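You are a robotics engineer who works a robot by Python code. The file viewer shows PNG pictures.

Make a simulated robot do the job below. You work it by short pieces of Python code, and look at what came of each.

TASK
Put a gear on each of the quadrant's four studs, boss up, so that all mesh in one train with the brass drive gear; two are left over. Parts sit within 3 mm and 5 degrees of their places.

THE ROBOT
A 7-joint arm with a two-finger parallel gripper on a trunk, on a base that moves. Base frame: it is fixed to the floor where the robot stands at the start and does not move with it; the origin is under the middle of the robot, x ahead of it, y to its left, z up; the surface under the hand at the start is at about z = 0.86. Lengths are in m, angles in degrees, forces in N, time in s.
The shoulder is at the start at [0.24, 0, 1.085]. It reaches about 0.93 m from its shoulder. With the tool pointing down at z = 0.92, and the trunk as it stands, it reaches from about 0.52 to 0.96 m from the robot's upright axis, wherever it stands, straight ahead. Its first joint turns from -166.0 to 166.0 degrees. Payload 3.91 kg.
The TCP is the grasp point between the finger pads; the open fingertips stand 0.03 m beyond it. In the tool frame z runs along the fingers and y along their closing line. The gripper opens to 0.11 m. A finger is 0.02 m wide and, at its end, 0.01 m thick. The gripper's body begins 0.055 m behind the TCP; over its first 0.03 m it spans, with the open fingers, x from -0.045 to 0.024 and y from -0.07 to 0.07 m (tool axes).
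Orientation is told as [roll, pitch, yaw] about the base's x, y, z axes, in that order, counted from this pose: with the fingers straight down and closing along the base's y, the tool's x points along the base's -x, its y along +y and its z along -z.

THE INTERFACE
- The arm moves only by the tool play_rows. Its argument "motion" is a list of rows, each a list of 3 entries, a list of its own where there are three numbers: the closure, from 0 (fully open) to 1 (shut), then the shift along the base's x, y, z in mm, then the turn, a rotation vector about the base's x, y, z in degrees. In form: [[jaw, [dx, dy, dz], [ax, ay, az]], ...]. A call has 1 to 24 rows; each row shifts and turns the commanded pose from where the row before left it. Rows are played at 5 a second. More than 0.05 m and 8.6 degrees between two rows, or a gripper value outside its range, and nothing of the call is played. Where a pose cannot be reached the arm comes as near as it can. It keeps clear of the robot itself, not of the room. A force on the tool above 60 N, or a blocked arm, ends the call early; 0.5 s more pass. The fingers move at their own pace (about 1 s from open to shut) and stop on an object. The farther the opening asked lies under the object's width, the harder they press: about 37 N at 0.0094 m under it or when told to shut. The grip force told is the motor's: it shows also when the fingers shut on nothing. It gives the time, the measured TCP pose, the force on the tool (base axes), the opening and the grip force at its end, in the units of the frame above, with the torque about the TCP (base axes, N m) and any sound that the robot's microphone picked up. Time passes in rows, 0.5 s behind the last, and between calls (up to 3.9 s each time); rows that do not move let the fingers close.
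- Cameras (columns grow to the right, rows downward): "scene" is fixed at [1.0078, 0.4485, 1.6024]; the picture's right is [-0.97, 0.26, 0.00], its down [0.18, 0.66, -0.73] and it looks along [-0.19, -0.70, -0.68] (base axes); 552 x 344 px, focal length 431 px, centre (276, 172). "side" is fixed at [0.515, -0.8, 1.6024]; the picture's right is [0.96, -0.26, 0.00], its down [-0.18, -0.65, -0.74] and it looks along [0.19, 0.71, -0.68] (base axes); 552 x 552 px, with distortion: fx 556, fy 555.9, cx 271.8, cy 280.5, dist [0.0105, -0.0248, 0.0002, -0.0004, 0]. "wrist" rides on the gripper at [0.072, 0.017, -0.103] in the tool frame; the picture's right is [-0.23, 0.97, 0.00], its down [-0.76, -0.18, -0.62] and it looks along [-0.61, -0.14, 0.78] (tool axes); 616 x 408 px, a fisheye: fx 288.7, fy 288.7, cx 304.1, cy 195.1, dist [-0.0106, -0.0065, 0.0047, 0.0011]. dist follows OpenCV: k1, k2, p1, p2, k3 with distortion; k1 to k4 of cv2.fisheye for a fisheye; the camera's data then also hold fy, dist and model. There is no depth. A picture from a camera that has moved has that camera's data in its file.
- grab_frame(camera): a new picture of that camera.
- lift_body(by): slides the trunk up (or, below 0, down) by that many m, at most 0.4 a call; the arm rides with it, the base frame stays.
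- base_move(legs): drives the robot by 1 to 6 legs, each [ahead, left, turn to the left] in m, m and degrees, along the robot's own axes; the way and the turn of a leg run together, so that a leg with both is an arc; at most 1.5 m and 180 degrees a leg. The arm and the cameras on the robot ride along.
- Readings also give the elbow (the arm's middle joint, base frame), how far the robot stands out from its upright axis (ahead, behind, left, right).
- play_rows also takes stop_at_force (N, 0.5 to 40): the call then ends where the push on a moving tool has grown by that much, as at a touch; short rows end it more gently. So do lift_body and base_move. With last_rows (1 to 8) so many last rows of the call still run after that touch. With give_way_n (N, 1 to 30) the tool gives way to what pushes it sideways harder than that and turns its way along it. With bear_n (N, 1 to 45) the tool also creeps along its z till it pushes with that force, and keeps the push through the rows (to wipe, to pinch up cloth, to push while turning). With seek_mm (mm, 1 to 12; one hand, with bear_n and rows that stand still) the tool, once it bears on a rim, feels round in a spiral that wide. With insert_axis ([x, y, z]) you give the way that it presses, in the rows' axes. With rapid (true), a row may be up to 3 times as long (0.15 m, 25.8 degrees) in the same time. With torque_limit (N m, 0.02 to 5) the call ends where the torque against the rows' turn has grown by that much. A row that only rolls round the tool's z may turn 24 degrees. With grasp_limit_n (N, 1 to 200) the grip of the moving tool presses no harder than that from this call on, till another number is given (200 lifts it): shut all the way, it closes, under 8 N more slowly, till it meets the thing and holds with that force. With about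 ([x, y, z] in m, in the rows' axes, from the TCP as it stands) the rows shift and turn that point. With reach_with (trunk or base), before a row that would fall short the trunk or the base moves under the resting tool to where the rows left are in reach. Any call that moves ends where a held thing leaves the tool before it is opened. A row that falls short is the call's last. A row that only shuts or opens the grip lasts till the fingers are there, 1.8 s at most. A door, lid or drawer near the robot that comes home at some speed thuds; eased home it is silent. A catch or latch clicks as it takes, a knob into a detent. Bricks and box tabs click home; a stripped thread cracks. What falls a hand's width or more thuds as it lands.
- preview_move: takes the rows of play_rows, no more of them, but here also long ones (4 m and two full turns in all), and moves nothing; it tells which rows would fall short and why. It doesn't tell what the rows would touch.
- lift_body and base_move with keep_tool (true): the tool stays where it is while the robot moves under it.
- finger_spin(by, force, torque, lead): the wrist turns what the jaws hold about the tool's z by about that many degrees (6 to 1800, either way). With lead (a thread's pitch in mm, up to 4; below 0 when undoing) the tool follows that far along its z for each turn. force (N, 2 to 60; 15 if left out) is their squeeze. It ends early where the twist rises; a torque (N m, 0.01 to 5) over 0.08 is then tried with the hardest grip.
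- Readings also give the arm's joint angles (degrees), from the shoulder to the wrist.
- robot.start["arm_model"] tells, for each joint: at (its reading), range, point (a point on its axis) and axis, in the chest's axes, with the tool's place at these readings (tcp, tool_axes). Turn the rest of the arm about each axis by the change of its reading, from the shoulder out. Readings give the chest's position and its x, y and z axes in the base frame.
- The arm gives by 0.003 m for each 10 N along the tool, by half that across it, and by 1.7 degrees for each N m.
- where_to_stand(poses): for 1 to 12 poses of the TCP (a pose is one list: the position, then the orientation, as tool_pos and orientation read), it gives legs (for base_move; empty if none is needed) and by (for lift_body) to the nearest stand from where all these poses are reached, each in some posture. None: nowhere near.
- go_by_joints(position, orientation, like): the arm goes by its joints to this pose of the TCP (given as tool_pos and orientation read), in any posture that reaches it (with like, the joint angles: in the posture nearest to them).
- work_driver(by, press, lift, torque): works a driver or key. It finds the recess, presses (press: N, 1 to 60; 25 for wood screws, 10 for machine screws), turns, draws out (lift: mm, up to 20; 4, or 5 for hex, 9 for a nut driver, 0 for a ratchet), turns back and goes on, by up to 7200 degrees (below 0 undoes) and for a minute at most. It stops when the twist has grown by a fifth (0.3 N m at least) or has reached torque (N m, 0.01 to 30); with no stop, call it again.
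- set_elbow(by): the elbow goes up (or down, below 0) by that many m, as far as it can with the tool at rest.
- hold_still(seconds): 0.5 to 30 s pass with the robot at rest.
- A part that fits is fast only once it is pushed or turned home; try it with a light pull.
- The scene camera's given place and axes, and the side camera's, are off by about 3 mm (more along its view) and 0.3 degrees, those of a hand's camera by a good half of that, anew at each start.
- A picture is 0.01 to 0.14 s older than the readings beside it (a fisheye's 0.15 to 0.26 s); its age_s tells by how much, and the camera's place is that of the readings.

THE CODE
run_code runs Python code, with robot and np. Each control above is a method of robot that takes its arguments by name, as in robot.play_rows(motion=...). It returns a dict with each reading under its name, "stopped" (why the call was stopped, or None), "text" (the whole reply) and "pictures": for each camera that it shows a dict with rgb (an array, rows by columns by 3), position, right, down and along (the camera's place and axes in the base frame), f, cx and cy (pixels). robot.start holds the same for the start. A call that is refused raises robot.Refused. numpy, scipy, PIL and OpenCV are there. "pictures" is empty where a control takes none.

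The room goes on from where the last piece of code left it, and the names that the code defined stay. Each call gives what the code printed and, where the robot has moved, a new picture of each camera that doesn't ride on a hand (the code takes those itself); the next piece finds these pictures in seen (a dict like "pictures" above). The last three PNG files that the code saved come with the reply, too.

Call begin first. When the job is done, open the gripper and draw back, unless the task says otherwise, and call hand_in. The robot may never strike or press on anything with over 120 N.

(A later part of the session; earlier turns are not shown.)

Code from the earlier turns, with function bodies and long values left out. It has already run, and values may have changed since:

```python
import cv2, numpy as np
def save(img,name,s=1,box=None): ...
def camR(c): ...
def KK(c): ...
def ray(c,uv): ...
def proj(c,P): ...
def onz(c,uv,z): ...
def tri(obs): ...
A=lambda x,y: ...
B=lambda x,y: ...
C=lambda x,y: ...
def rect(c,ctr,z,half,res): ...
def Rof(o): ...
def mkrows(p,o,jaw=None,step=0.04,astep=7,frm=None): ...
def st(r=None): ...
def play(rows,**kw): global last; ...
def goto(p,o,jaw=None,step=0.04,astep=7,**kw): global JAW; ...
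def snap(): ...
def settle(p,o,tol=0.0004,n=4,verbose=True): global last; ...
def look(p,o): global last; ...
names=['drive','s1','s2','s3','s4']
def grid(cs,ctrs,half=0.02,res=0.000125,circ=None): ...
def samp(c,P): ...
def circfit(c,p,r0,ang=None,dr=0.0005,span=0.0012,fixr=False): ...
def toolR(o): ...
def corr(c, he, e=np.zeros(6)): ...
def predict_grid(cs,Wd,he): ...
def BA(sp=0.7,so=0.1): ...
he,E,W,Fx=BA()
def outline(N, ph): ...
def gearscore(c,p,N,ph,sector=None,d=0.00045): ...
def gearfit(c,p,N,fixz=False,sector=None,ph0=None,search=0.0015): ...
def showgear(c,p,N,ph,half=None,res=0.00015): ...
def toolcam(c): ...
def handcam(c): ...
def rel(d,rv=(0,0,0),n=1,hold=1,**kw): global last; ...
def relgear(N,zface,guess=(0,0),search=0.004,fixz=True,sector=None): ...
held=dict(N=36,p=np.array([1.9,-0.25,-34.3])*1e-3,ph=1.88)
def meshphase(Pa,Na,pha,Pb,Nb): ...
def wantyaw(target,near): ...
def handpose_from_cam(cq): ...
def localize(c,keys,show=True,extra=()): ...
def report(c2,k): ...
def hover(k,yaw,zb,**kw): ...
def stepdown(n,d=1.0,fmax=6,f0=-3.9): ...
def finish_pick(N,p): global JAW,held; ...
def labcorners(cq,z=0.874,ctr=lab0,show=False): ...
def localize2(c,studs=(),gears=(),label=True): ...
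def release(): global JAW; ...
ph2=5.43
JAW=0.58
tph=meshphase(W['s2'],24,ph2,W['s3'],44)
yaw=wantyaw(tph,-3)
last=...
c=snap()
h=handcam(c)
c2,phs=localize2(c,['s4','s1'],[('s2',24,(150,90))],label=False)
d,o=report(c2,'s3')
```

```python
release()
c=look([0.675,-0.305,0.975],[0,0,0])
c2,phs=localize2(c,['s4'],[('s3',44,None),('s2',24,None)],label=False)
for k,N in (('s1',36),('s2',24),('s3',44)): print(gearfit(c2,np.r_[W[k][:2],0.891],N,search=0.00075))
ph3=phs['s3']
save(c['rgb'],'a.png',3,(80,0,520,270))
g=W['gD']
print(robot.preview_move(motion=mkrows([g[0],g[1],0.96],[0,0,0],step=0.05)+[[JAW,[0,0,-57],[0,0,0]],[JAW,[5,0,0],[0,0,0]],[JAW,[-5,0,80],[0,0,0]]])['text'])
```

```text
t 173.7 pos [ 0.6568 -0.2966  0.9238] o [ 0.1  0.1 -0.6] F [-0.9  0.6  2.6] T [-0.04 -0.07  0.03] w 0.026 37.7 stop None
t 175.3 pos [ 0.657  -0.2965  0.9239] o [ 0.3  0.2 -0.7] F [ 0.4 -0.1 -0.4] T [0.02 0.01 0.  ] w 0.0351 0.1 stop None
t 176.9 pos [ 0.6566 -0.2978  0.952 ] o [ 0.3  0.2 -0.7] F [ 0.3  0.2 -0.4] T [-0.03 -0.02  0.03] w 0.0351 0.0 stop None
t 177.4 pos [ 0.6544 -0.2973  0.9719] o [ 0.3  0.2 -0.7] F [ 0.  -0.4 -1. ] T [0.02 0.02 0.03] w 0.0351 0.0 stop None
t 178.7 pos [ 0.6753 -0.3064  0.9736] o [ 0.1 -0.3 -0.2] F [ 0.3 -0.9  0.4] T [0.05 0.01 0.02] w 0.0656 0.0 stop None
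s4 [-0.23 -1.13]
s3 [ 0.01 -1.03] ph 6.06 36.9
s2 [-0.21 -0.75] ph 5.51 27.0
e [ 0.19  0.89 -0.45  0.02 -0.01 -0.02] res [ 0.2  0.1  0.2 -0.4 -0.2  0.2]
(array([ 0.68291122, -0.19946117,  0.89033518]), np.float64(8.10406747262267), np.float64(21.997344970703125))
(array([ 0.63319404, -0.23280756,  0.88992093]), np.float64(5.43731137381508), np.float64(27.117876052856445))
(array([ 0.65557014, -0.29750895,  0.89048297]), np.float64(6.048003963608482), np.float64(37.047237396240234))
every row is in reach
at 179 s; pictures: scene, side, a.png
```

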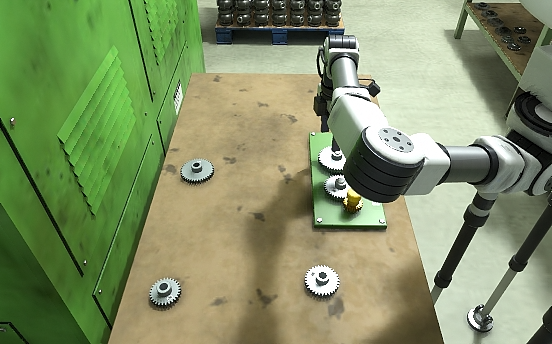

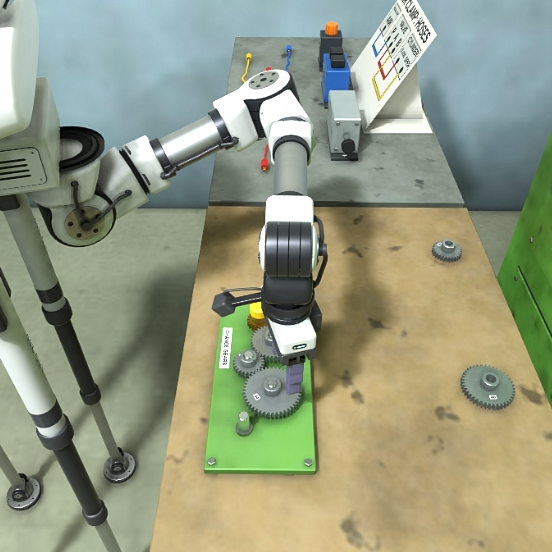

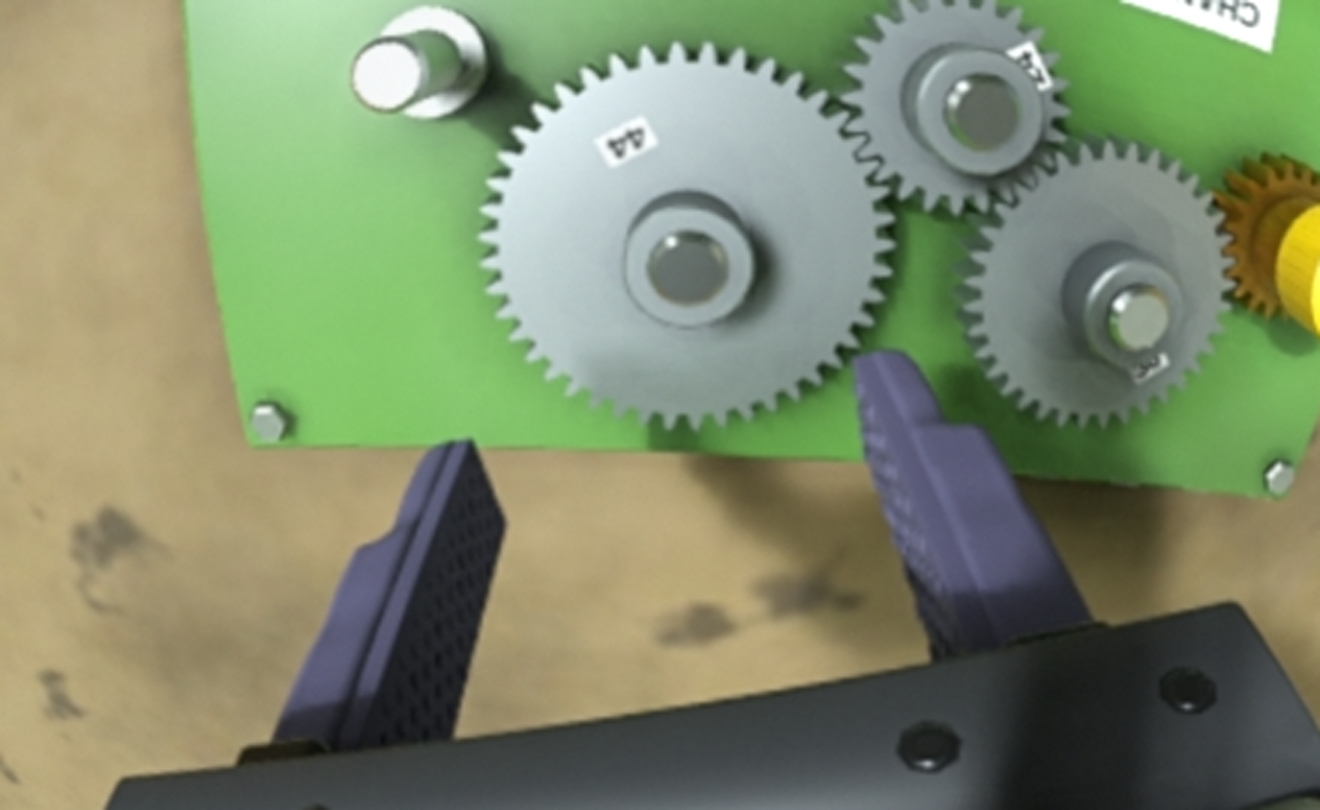

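```python
JAW=0.58
goto([0.76,-0.27,1.0],[0,0,0],step=0.03)
goto([1.04,-0.06,0.99],[0,0,0],step=0.04)
goto([g[0],g[1],0.96],[0,0,0],step=0.015,stop_at_force=8)
last=robot.hold_still(seconds=0.5); print(last['joint angles'],last['stands out'])
c,h,p,ph=relgear(28,0.8715-0.96)
rel([p[0]*800-0.5,p[1]*800,-30],n=5)
c,h,p,ph=relgear(28,0.8715-0.930,fixz=False,search=0.00225)
save(c['rgb'],'a.png',3,(150,30,470,270)); save(showgear(h,p,28,ph),'b.png')
```

```text
t 180.0 pos [ 0.7591 -0.2691  1.0003] o [-0.1  0.1  0.3] F [-0.9  0.   0.1] T [-0.01  0.   -0.02] w 0.0462 0.1 stop None
t 182.3 pos [ 1.0416 -0.0595  0.9891] o [-0.2  0.4  0.2] F [ 0.1 -0.7 -0.9] T [-0.01  0.    0.02] w 0.0462 0.2 stop None
t 185.5 pos [ 1.0999 -0.0377  0.9598] o [ 0.2 -0.3 -0.2] F [-0.7 -0.5 -0.1] T [-0.02  0.    0.03] w 0.0462 0.0 stop None
[-17.9, 97.7, 91.1, 42.0, 84.4, 94.8, 155.9] [0.98, 0.34, 0.34, 0.34]
rel [  1.67   2.33 -88.5 ] ph 11.69 score 25.4
t 187.4 pos [ 1.1018 -0.0362  0.9309] o [ 0.2 -0.3 -0.2] F [-1.2  0.6 -0.5] T [0.01 0.   0.  ] w 0.0462 0.2 stop None
rel [  1.8    0.24 -63.77] ph 11.73 score 25.0
at 187 s; pictures: scene, side, a.png, b.png
```

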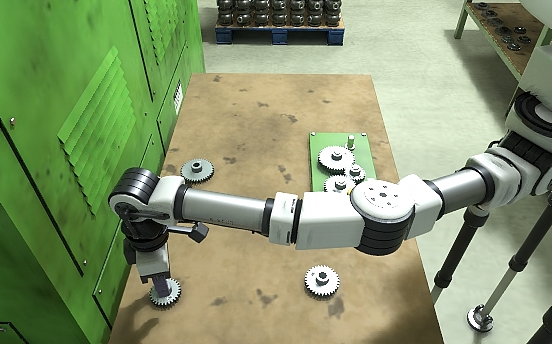

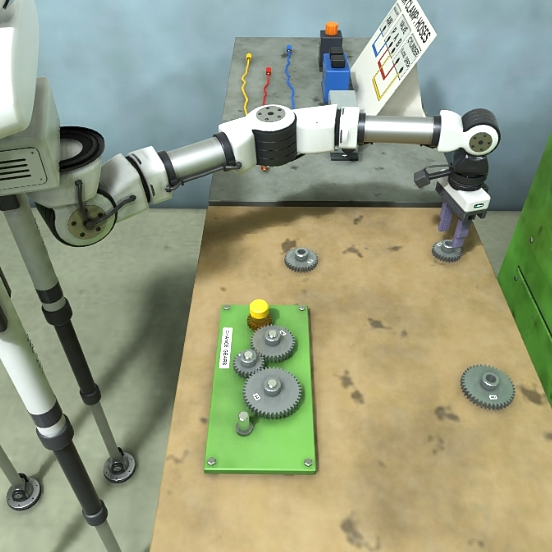

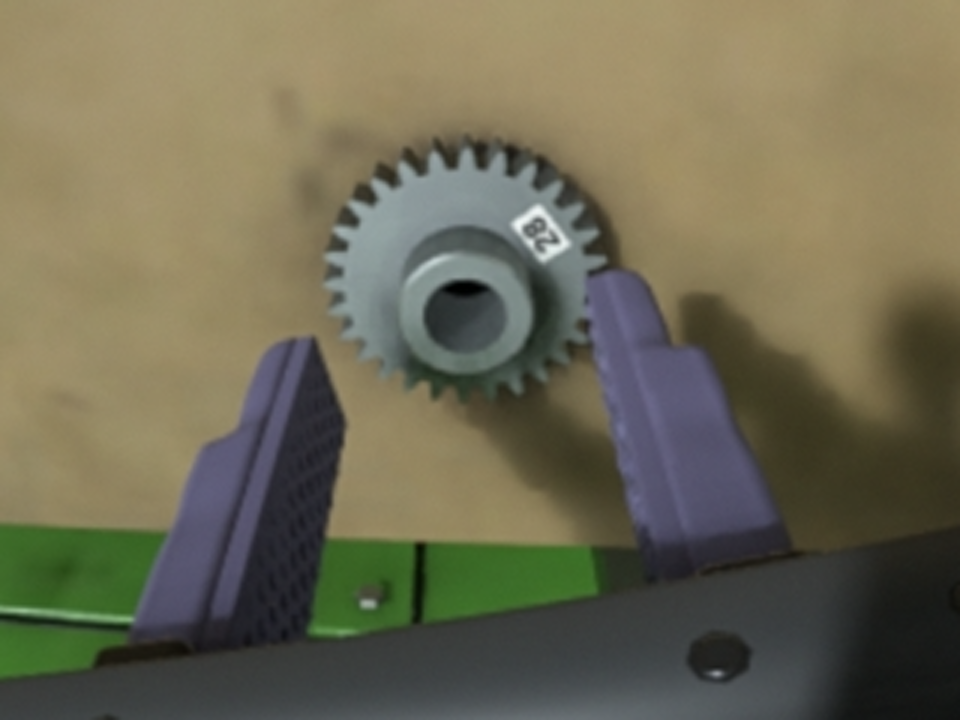

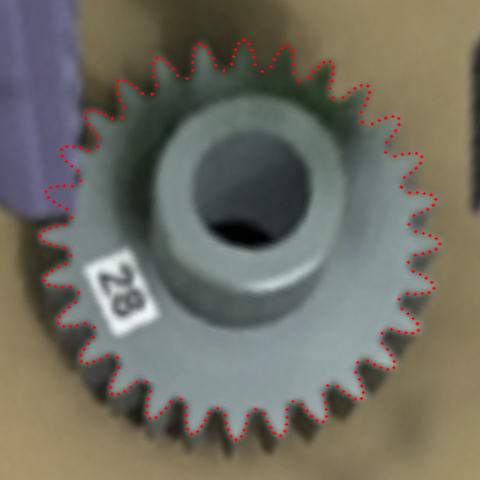

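```python
c,h,p,ph=relgear(28,-0.0596,search=0.00225)
rel([p[0]*1000,p[1]*1000,-23],rv=(-0.1,0.15,0),n=6,hold=0,stop_at_force=4)
last=robot.hold_still(seconds=0.5); st()
c,h,p,ph=relgear(28,0.871-last['tool_pos'][2],search=0.00225)
c,h,p2,ph=relgear(28,0.871-last['tool_pos'][2],search=0.00225,fixz=False)
for zz in (-0.002,0,0.002):
    q,rr=circfit(h,p+[0,0,0.015+zz],0.008); print(zz,(q*1000).round(2),round(rr*1000,2))
save(c['rgb'],'a.png',3,(150,30,470,270)); save(showgear(h,p,28,ph),'b.png')
```

```text
rel [  0.17   0.69 -59.6 ] ph 11.8 score 20.3
t 189.0 pos [ 1.1012 -0.0363  0.9089] o [ 0.2 -0.3 -0.2] F [ 0.3  0.1 -0.2] T [ 0.    0.   -0.01] w 0.0462 0.0 stop None
t 189.5 pos [ 1.1012 -0.0363  0.9087] o [ 0.2 -0.3 -0.2] F [-0.2 -0.1  0.2] T [ 0.02 -0.03 -0.02] w 0.0462 0.0 stop None
rel [  1.65   0.11 -37.7 ] ph 11.65 score 22.1
rel [  1.75   0.08 -37.96] ph 11.67 score 21.4
-0.002 [  2.87  -0.2  -24.7 ] 8.28
0 [  1.69   0.09 -22.7 ] 8.14
0.002 [  0.51   0.37 -20.7 ] 8.01
at 190 s; pictures: scene, side, a.png, b.png
```

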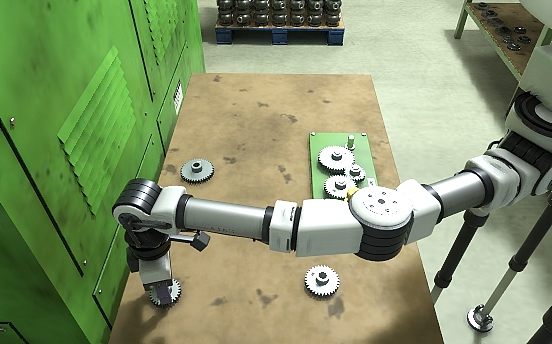

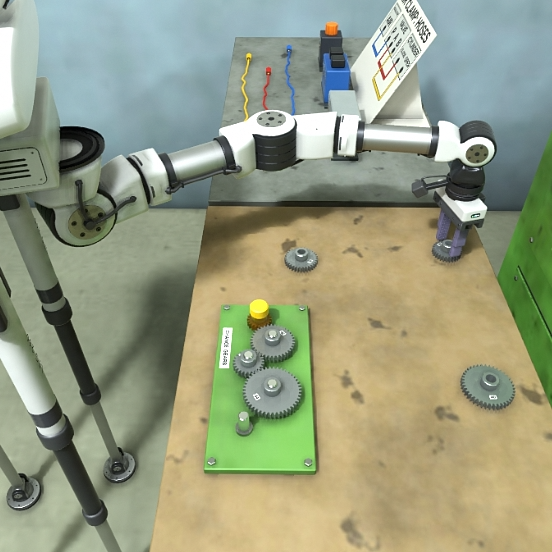

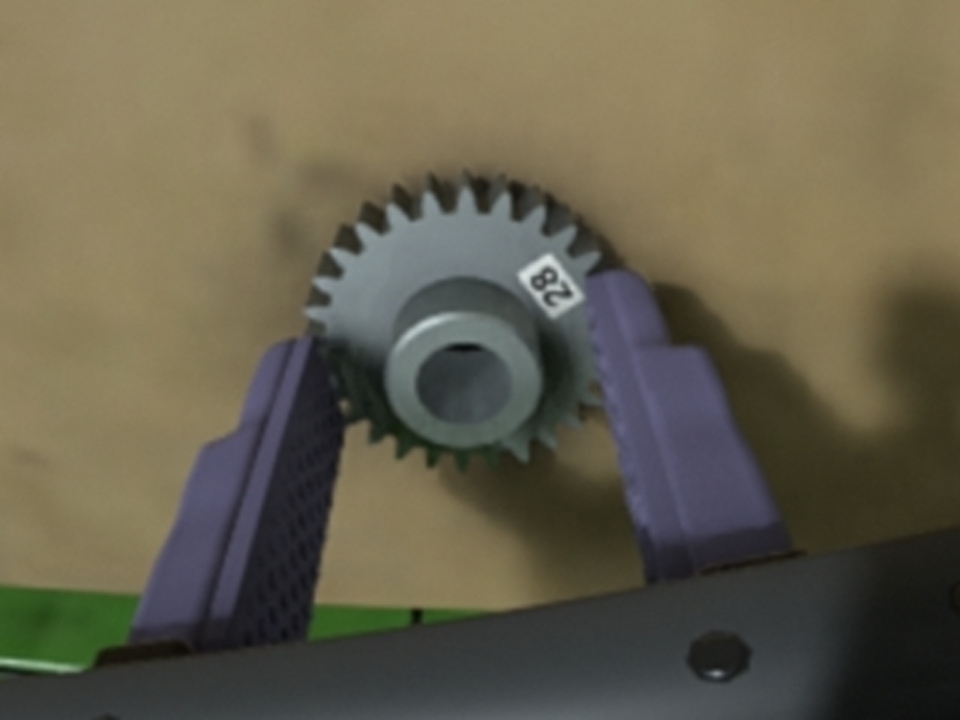

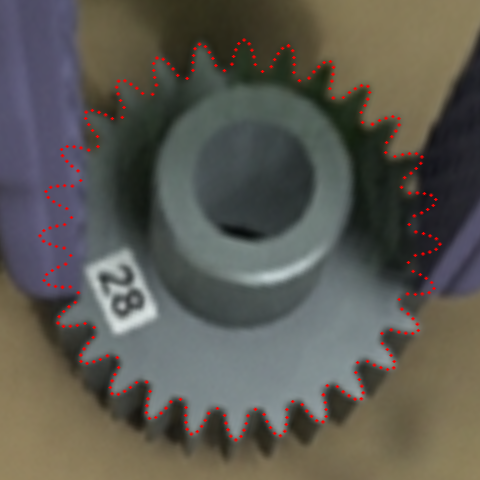

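```python
rel([1.2,0,-4],n=2)
c,h,p,ph=relgear(28,-0.0338,fixz=False,search=0.0015)
JAW=1.0; rel([0,0,0],hold=2)
rel([0,0,20],n=4); rel([-40,0,60],n=4,hold=2)
c,h,p,ph=relgear(28,p[2],guess=(p[0],0),fixz=False,search=0.0015)
q,rr=circfit(h,p+[0,0,0.015],0.008); print('bore',(q*1000).round(2),rr)
held=dict(N=28,p=p,ph=ph)
save(c['rgb'],'a.png',3,(150,30,470,270)); save(showgear(h,p,28,ph),'b.png')
```

```text
t 190.2 pos [ 1.103  -0.0375  0.9048] o [ 0.2 -0.3 -0.2] F [ 0.2 -0.7 -0.1] T [ 0.   -0.04  0.01] w 0.0462 0.1 stop None
rel [  0.8    0.18 -34.99] ph 11.63 score 21.7
t 191.6 pos [ 1.1029 -0.0375  0.9049] o [ 0.1 -0.3 -0.2] F [-0.2  1.  -0.2] T [-0.06  0.01 -0.01] w 0.0263 37.4 stop None
t 192.9 pos [ 1.1029 -0.0364  0.9246] o [ 0.2 -0.3 -0.2] F [-0.3  0.4 -2.4] T [ 0.01  0.   -0.02] w 0.0263 37.3 stop None
t 194.2 pos [ 1.0632 -0.0361  0.9846] o [ 0.2 -0.3 -0.2] F [ 0.3 -0.2 -2.7] T [-0.01  0.02 -0.01] w 0.0263 36.7 stop None
rel [  0.75  -0.38 -34.36] ph 11.58 score 20.8
bore [  1.01  -0.39 -19.36] 0.008166546531663604
at 194 s; pictures: scene, side, a.png, b.png
```

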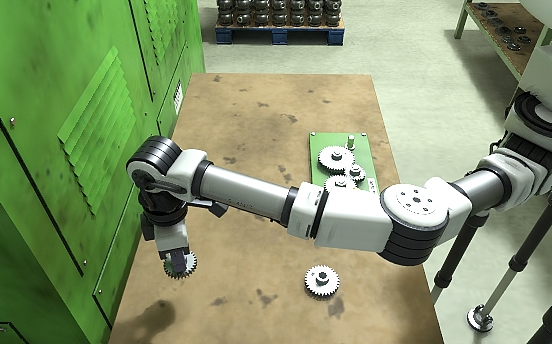

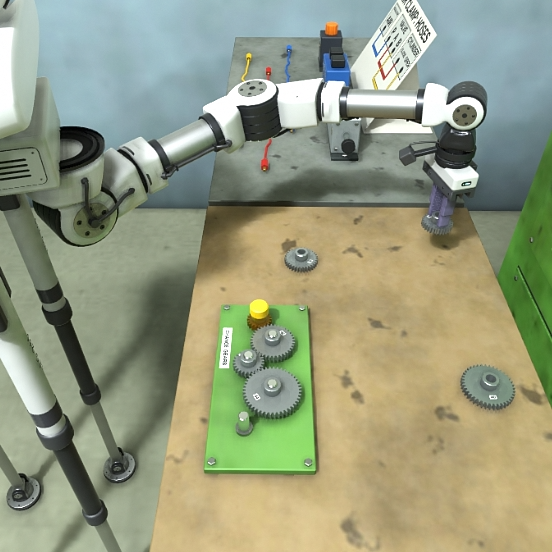

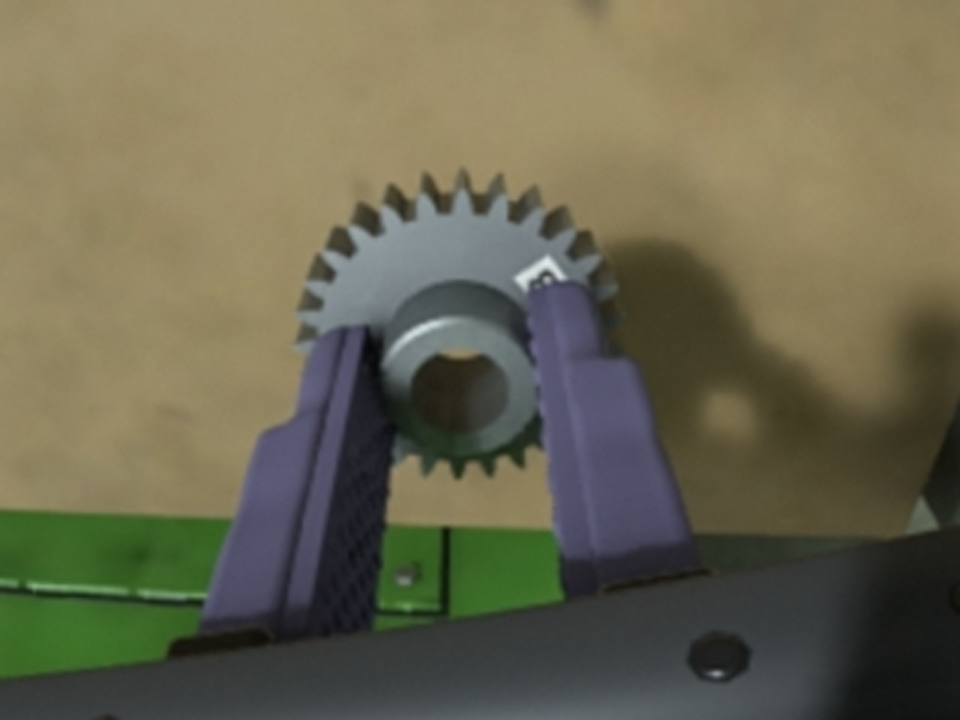

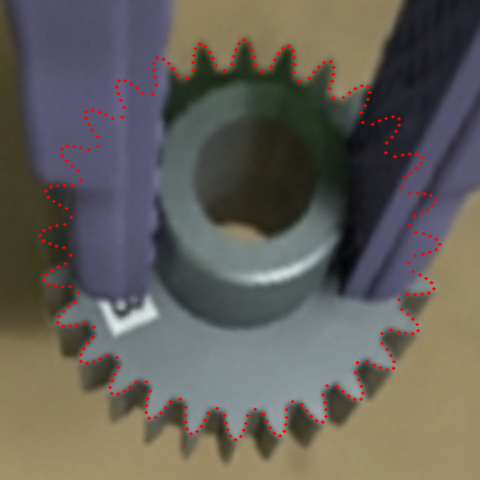

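```python
held['p']=np.array([0.8,-0.3,-34.4])*1e-3; held['ph']=11.62
tph=meshphase(W['s3'],44,6.05,W['s4'],28); yaw=wantyaw(tph,-5); print(tph,yaw)
goto([0.72,-0.30,1.01],[0,0,yaw/2],step=0.035)
goto([0.60,-0.342,0.995],[0,0,yaw],step=0.015)
hover('s4',yaw,0.921)
print(last['joint angles'])
c=snap(); c2,phs=localize2(c,['s2'],[('s2',24,(200,100)),('s3',44,(120,60))]); d,o=report(c2,'s4')
h=handcam(c); print(gearfit(h,held['p'],28,ph0=held['ph'],search=0))
save(c['rgb'],'a.png',3,(100,0,580,270)); save(grid([c2],[W[k] for k in names],circ=[.0155]+[.0064]*4),'b.png')
```

```text
7.33811694168779 -4.281883058312209
t 197.3 pos [ 0.7199 -0.2996  1.0114] o [ 0.   0.1 -2.1] F [-0.1  0.7 -3.6] T [ 0.   -0.03  0.03] w 0.0263 37.0 stop None
t 199.5 pos [ 0.6013 -0.3419  0.9942] o [ 0.   0.  -4.1] F [ 0.  -1.2 -2.8] T [ 0.   -0.02 -0.01] w 0.0263 36.7 stop None
t 200.8 pos [ 0.5982 -0.3422  0.9667] o [-0.1  0.1 -4.6] F [ 0.2 -0.4 -2.5] T [ 0.    0.   -0.03] w 0.0263 36.9 stop None
[-2.9, 105.9, 83.8, 123.6, 73.3, 86.2, 63.5]
label [ 0.48 -0.56] 0.15 [15.8 89.2]
s2 [ 0.17 -0.2 ]
s2 [0.21 0.27] ph 5.66 11.6
s3 [ 0.5  -0.12] ph 6.1 21.2
e [-0.56  0.52 -0.22  0.05  0.02 -0.04] res [-0.  -0.1  0.2  0.5  0.6 -0.2 -0.8 -0.  -0.1 -0.7]
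hand [ 0.5978 -0.3435  0.9678] [ 0.01  0.06 -4.59] gear bottom - stud top (mm) [-1.07 -1.37 11.88] gear phase 7.03
(array([ 0.00042283, -0.00027833, -0.03366385]), np.float64(11.584703375827813), np.float64(26.460887908935547))
at 201 s; pictures: scene, side, a.png, b.png
```

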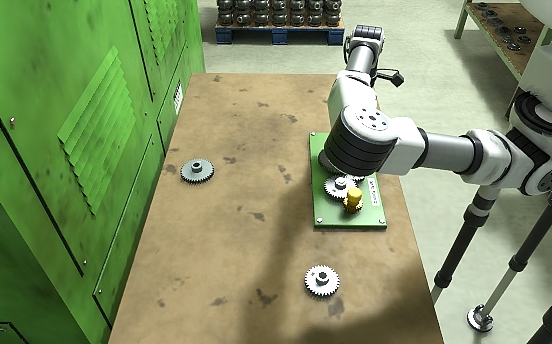

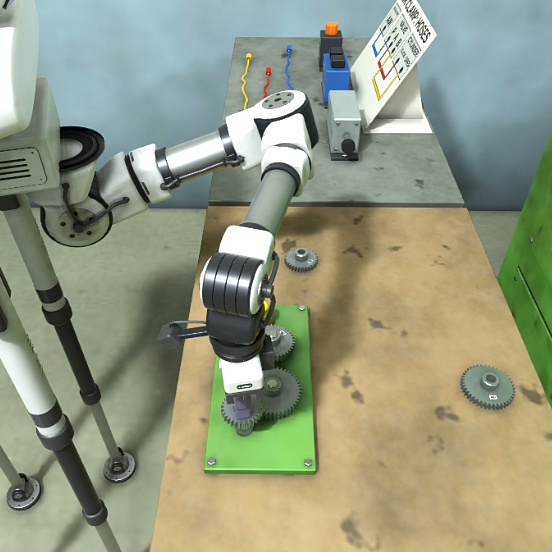

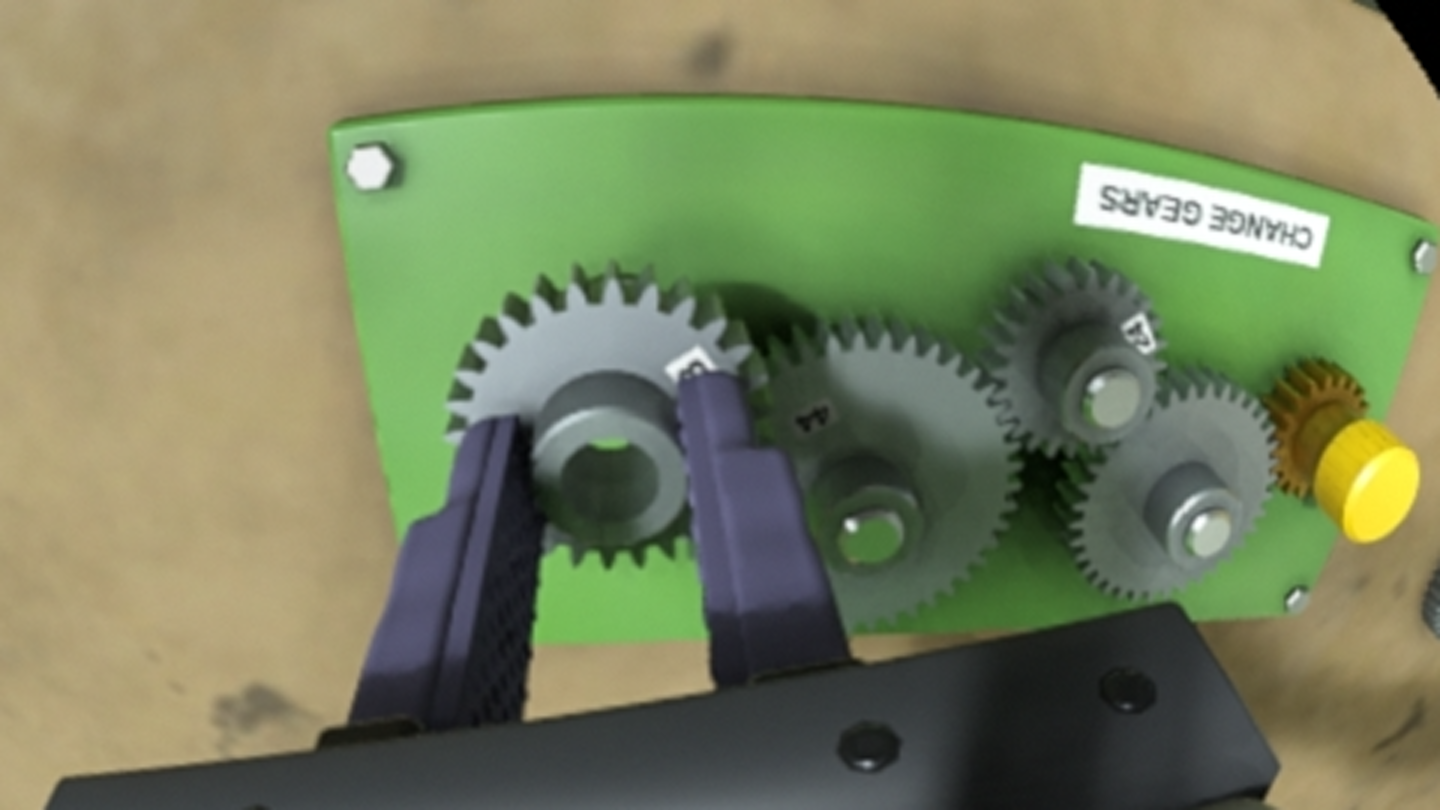

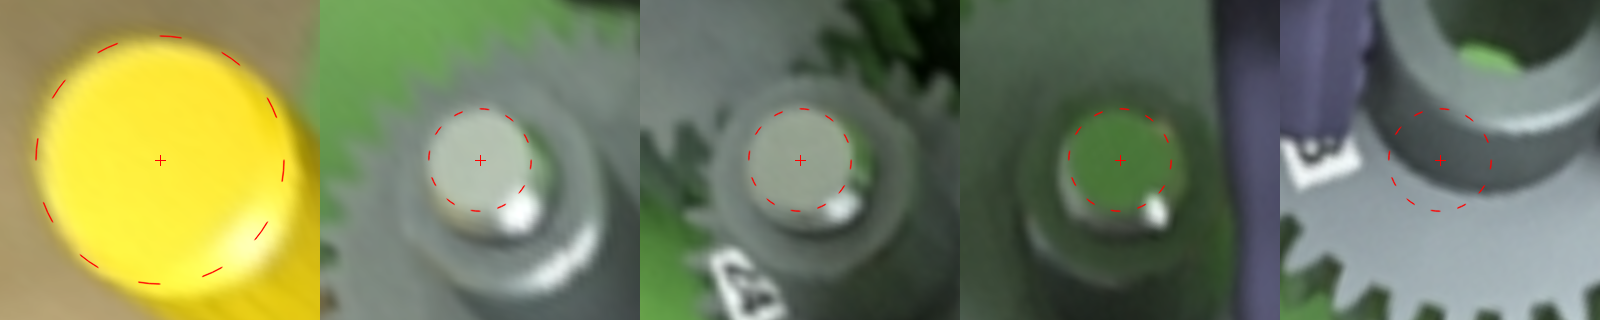

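```python
held['p']=np.array([0.6,-0.3,-34.0])*1e-3
rel([0.9,1.0,-9],rv=(0,0,0.25),n=5,hold=2)
c=snap(); c2,phs=localize2(c,['s2','s3'],[('s3',44,(120,60))]); d,o=report(c2,'s4')
save(grid([c2],[W[k] for k in ['s2','s3','b2']],circ=[.0064]*2+[.005]),'b.png')
if np.hypot(d[0],d[1])<0.0009:
    rel([-d[0]*500,-d[1]*500,-1.5],n=1,hold=0,stop_at_force=5)
    rel([0,0,-15],n=12,hold=0,stop_at_force=5)
    last=robot.hold_still(seconds=0.5); print(last['mean force'])
    c=snap(); h=handcam(c); print(gearfit(h,held['p'],28,ph0=held['ph'],search=0))
    c2,phs=localize2(c,['s2','s3'],[('s3',44,(120,60))]); d,o=report(c2,'s4')
save(c['rgb'],'a.png',3,(100,0,580,270))
```

```text
t 202.3 pos [ 0.5986 -0.3421  0.959 ] o [-0.1  0.  -4.6] F [ 0.1 -0.2 -2.3] T [0.01 0.01 0.  ] w 0.0263 37.4 stop None
label [ 0.98 -0.26] 0.13 [15.9 89.6]
s2 [ 0.18 -0.2 ]
s3 [ 0.39 -0.02]
s3 [ 0.47 -0.19] ph 5.98 22.4
e [-0.87  0.59 -0.53  0.02  0.02 -0.03] res [ 0.  -0.1 -0.1  0.4  0.6 -0.1 -0.4 -0.2  0.1 -0.6]
hand [ 0.599  -0.3421  0.9587] [-0.02  0.11 -4.53] gear bottom - stud top (mm) [-0.18  0.07  3.22] gear phase 7.09
t 202.8 pos [ 0.5978 -0.3418  0.9574] o [-0.1  0.  -4.6] F [ 0.4 -0.3 -2. ] T [-0.05 -0.02  0.02] w 0.0263 36.9 stop None
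t 205.5 pos [ 0.5988 -0.3426  0.9426] o [-0.1 -0.4 -4.5] F [ 2.4 -0.4 -1.3] T [ 0.02 -0.11 -0.01] w 0.0263 37.2 stop None
[3.03, 0.02, -1.62]
(array([ 0.00028962, -0.00024134, -0.03336943]), np.float64(11.595687031114858), np.float64(24.87590980529785))
label [-0.49 -0.26] 0.06 [15.8 89.4]
s2 [ 0.25 -0.2 ]
s3 [ 0.04 -0.41]
s3 [ 0.36 -0.26] ph 5.91 20.5
e [ 0.45  0.51 -0.23 -0.01 -0.02 -0.04] res [-0.3  0.1 -0.   0.3  0.3 -0.4  0.5  0.3 -0.2 -0.5]
hand [ 0.5992 -0.3424  0.9429] [-0.07 -0.16 -4.56] gear bottom - stud top (mm) [  0.23  -0.27 -12.59] gear phase 7.06
at 206 s; pictures: scene, side, b.png, a.png
```

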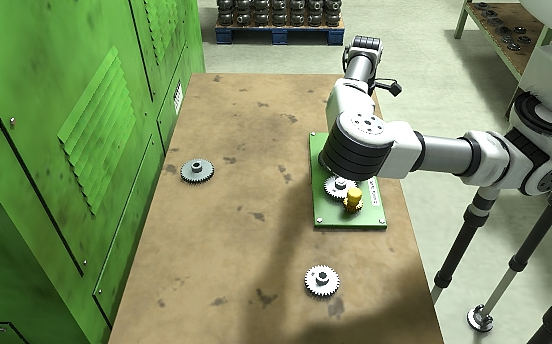

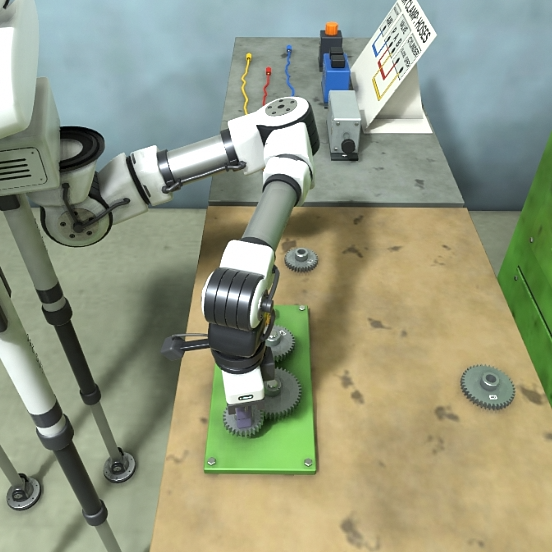

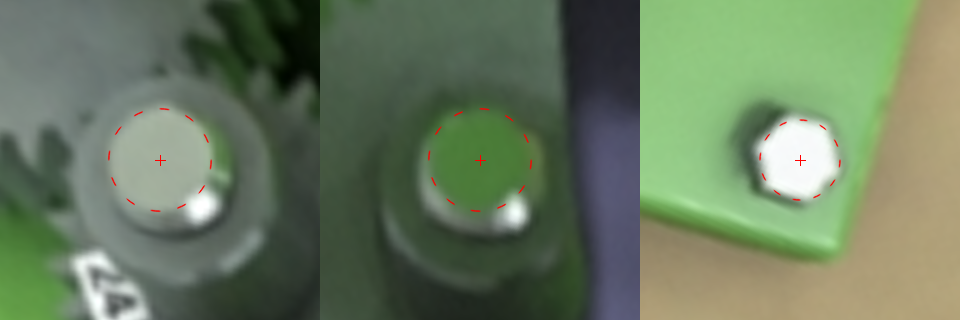

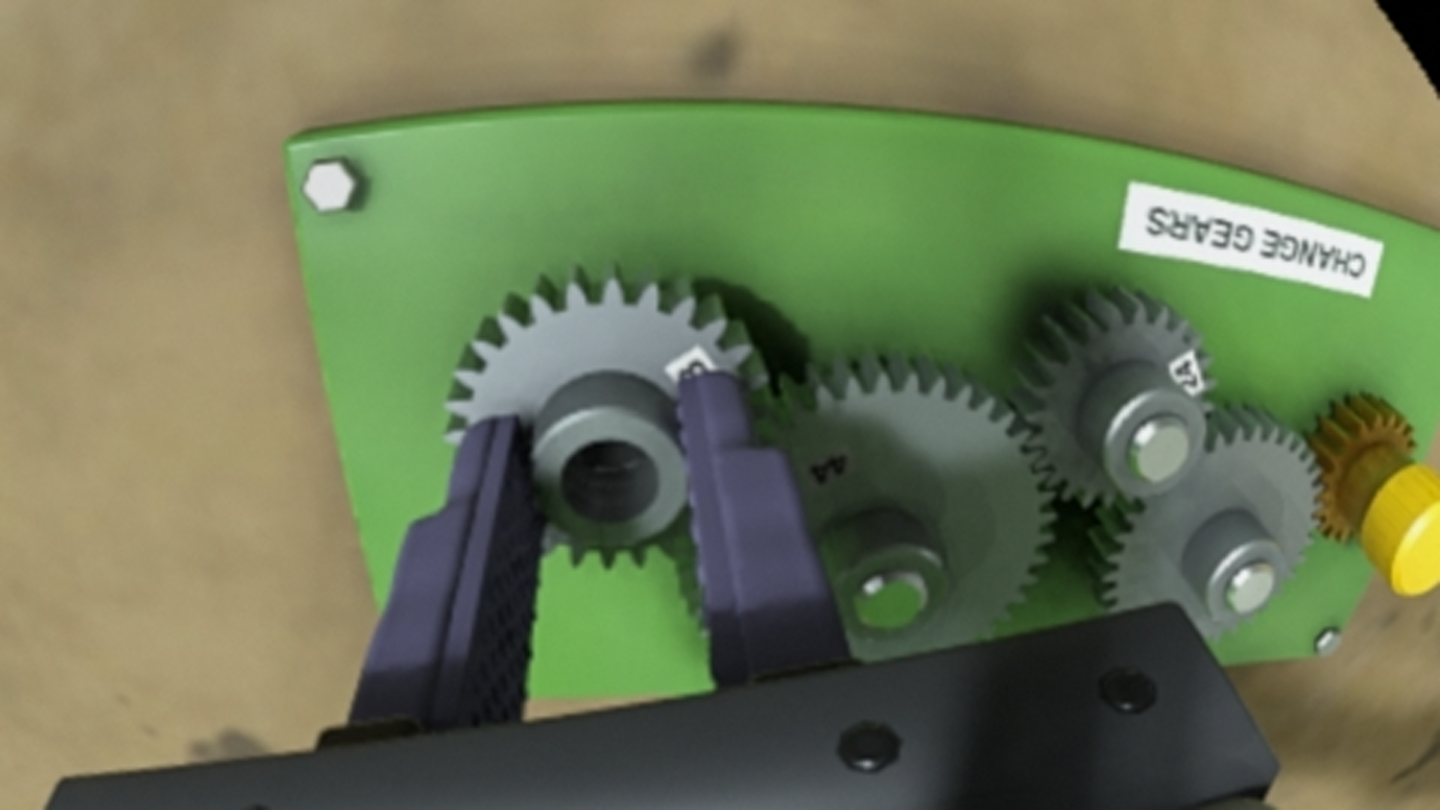

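```python
rel([0.5,0,-3],rv=(0,0,0.15),n=3,hold=0)
stepdown(20,fmax=7,f0=-2.6)
c=snap(); h=handcam(c); print(gearfit(h,held['p'],28,ph0=held['ph'],search=0))
c2,phs=localize2(c,['s2'],[('s3',44,(120,60))]); d,o=report(c2,'s4')
save(c['rgb'],'a.png',3,(100,0,580,270))
```

```text
t 207.0 pos [ 0.5981 -0.3416  0.9403] o [ 0.  -0.1 -4.1] F [-0.5 -0.5 -2. ] T [-0.02  0.    0.02] w 0.0263 37.5 stop None
[ 0.5994 -0.342   0.9379] [0.0, -0.2, -4.1] [-0.1 -0.1 -2.8] [-0.02, -0.02, -0.01] 0.0263 None
[ 0.5997 -0.3431  0.9377] [-0.2, -0.2, -4.0] [ 0.2 -1.5 -1.6] [-0.07, 0.05, 0.0] 0.0263 None
[ 0.5989 -0.3424  0.9374] [-0.1, -0.3, -4.0] [ 1.3 -1.5 -2.3] [-0.07, -0.04, -0.03] 0.0263 None
[ 0.5988 -0.3414  0.9364] [0.0, -0.2, -4.2] [ 0.8  0.1 -2.3] [-0.03, 0.02, 0.0] 0.0263 None
[ 0.5998 -0.3425  0.9345] [-0.1, -0.2, -4.0] [-0.3 -2.4 -1.9] [-0.09, 0.0, 0.01] 0.0263 None
[ 0.5992 -0.343   0.9341] [0.0, -0.2, -4.0] [-0.  -0.8 -2.4] [-0.04, -0.02, 0.0] 0.0263 None
[ 0.5998 -0.3426  0.9333] [0.0, -0.2, -4.1] [-0.3 -0.1 -2.2] [-0.01, -0.04, 0.0] 0.0263 None
[ 0.6003 -0.3423  0.9311] [0.0, -0.2, -4.1] [-0.2  0.1 -2.3] [0.02, 0.01, -0.01] 0.0263 None
[ 0.5998 -0.3426  0.9323] [0.0, -0.2, -4.1] [-0.5  0.1 -2.3] [-0.02, -0.01, 0.02] 0.0263 None
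[ 0.5989 -0.3418  0.9307] [-0.1, -0.2, -4.1] [ 0.   0.  -2.2] [0.0, -0.01, -0.01] 0.0263 None
[ 0.5983 -0.3422  0.9284] [-0.1, -0.2, -4.1] [-0.3  0.1 -2.7] [0.04, 0.02, -0.03] 0.0263 None
[ 0.5994 -0.3427  0.9284] [0.0, -0.2, -4.1] [-0.3 -0.1 -2.7] [0.03, 0.04, 0.03] 0.0263 None
[ 0.5992 -0.3422  0.9272] [0.0, -0.2, -4.1] [-0.2 -0.5 -2.7] [0.01, -0.01, -0.02] 0.0263 None
[ 0.5995 -0.3423  0.9254] [0.0, -0.2, -4.1] [-0.2 -0.1 -2.8] [0.02, 0.0, 0.03] 0.0263 None
[ 0.5984 -0.342   0.9249] [0.0, -0.2, -4.1] [-0.2 -0.6 -2.2] [-0.02, 0.04, -0.04] 0.0263 None
[ 0.5985 -0.342   0.9244] [0.0, -0.2, -4.1] [ 0.   0.  -1.3] [0.03, 0.02, 0.01] 0.0263 None
[ 0.5984 -0.342   0.9244] [0.0, -0.3, -4.1] [0.3 0.4 2.4] [0.06, -0.04, -0.01] 0.0263 None
[ 0.5984 -0.342   0.9244] [0.0, -0.3, -4.1] [ 0.3 -0.   5.1] [0.09, -0.08, -0.01] 0.0263 None
(array([ 7.81015082e-06, -1.05390201e-04, -3.27691133e-02]), np.float64(11.624593263166972), np.float64(25.052513122558594))
label [-0.72 -1.36] 0.05 [15.8 89.1]
s2 [ 0.12 -0.19]
s3 [ 0.5  -0.21] ph 6.06 19.1
e [ 0.36  0.99  0.2   0.05 -0.   -0.05] res [-0.1  0.2  0.1  0.1  0.5  0.1 -0.1 -0.7]
hand [ 0.5993 -0.3423  0.9242] [ 0.06 -0.24 -4.12] gear bottom - stud top (mm) [  0.48  -0.11 -31.25] gear phase 7.5
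at 223 s; pictures: scene, side, a.png
```

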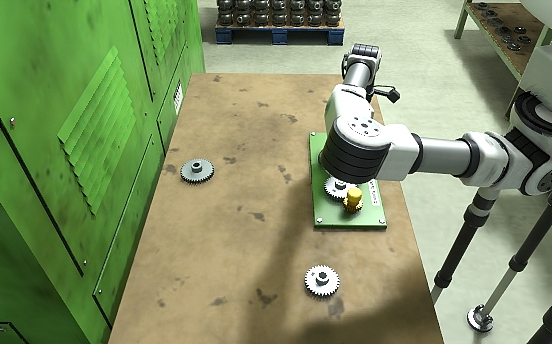

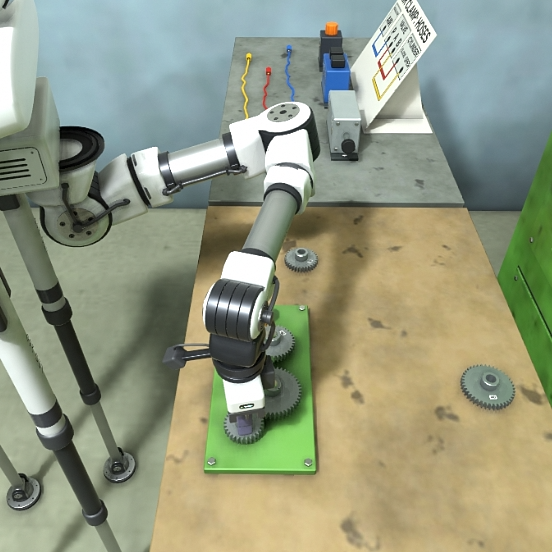

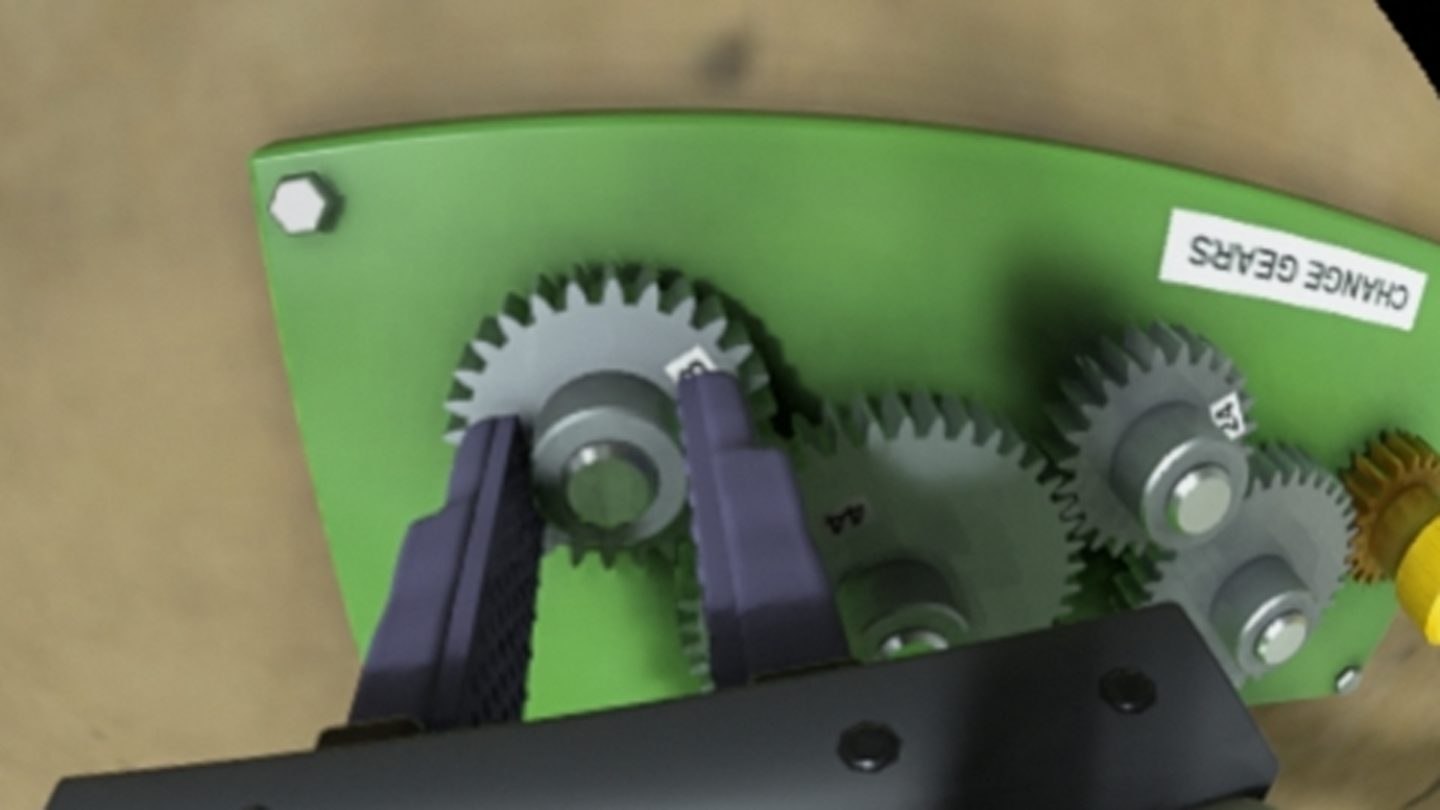

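```python
release(); JAW=0.0
train=[('s1',36),('s2',24),('s3',44),('s4',28)]
ims=[]
for pos in ([0.66,-0.30,0.985],[0.685,-0.225,0.985]):
    c=look(pos,[0,0,-3])
    c2,phs=localize2(c,[],[(k,N,None) for k,N in train])
    for k,N in train:
        q,ph,s=gearfit(c2,np.r_[W[k][:2],0.891],N,search=0.00075); print(k,N,'offset from stud mm',((q-W[k])*1000)[:2].round(2),'face z',q[2].round(4),'ph',round(ph,2),round(s,1))
    ims.append(c['rgb'][:270,60:560]); 
save(np.vstack(ims),'a.png',2.5)
save(rect(c2,[0.64,-0.25],0.891,0.145,0.00025),'b.png')
```

```text
t 223.7 pos [ 0.5985 -0.342   0.9244] o [-0.1 -0.2 -4.1] F [ 0.  -3.  -0.9] T [-0.01 -0.01  0.04] w 0.0263 37.1 stop None
t 224.9 pos [ 0.5986 -0.3434  0.9224] o [-0.1 -0.2 -4.1] F [-0.2 -1.  -0.4] T [-0.01  0.    0.  ] w 0.0355 0.0 stop None
t 226.5 pos [ 0.6003 -0.3419  0.9549] o [-0.1 -0.2 -4.1] F [ 0.7  0.  -0.1] T [ 0.02  0.03 -0.01] w 0.0355 0.0 stop None
t 227.2 pos [ 0.6    -0.3408  0.973 ] o [-0.1 -0.2 -4.1] F [ 0.3 -0.2 -0.2] T [-0.03  0.   -0.01] w 0.0355 0.1 stop None
t 228.8 pos [ 0.662  -0.3009  0.9823] o [ 0.2  0.4 -3.2] F [-0.5  0.3 -0.4] T [ 0.02  0.02 -0.06] w 0.1099 0.0 stop None
label [ 6.37 13.88] 5.76 [12.3 75.9]
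s1 [0.9  0.44] ph 8.06 17.0
s2 [0.6  0.31] ph 5.35 28.2
s3 [ 0.81 -0.25] ph 6.04 33.5
s4 [ 0.32 -0.54] ph 7.33 44.0
e [-0.33  0.09 -1.15 -0.01  0.    0.  ] res [-0.1 -0.  -0.4  0.   0.1 -0.4  0.4  0.1]
s1 36 offset from stud mm [0.4  0.35] face z 0.8905 ph 8.03 17.0
s2 24 offset from stud mm [0.23 0.35] face z 0.8903 ph 5.36 28.2
s3 44 offset from stud mm [ 0.34 -0.16] face z 0.8906 ph 6.04 33.7
s4 28 offset from stud mm [-0.05 -0.17] face z 0.8912 ph 7.34 44.3
t 230.3 pos [ 0.6817 -0.2253  0.9874] o [-0.4 -0.1 -2.8] F [ 0.3 -1.3  1. ] T [ 0.03  0.   -0.01] w 0.1099 0.1 stop None
label [ 38.1  -37.66] -27.13 [38.4 70.4]
s1 [-0.03 -1.06] ph 8.1 28.7
s2 [ 0.03 -0.87] ph 5.45 47.8
s3 [ 0.03 -1.09] ph 5.95 39.1
s4 [-0.13 -0.92] ph 7.3 38.9
e [ 0.02  0.89 -0.05  0.03  0.    0.02] res [ 0.4 -0.  -0.3 -0.1  0.3 -0.3 -0.   0.3]
s1 36 offset from stud mm [ 0.16 -0.09] face z 0.8907 ph 8.11 28.8
s2 24 offset from stud mm [ 0.1  -0.01] face z 0.8908 ph 5.45 47.9
s3 44 offset from stud mm [ 0.18 -0.4 ] face z 0.8907 ph 5.97 39.2
s4 28 offset from stud mm [-0.13 -0.47] face z 0.8905 ph 7.34 39.0
at 230 s; pictures: scene, side, a.png, b.png
```

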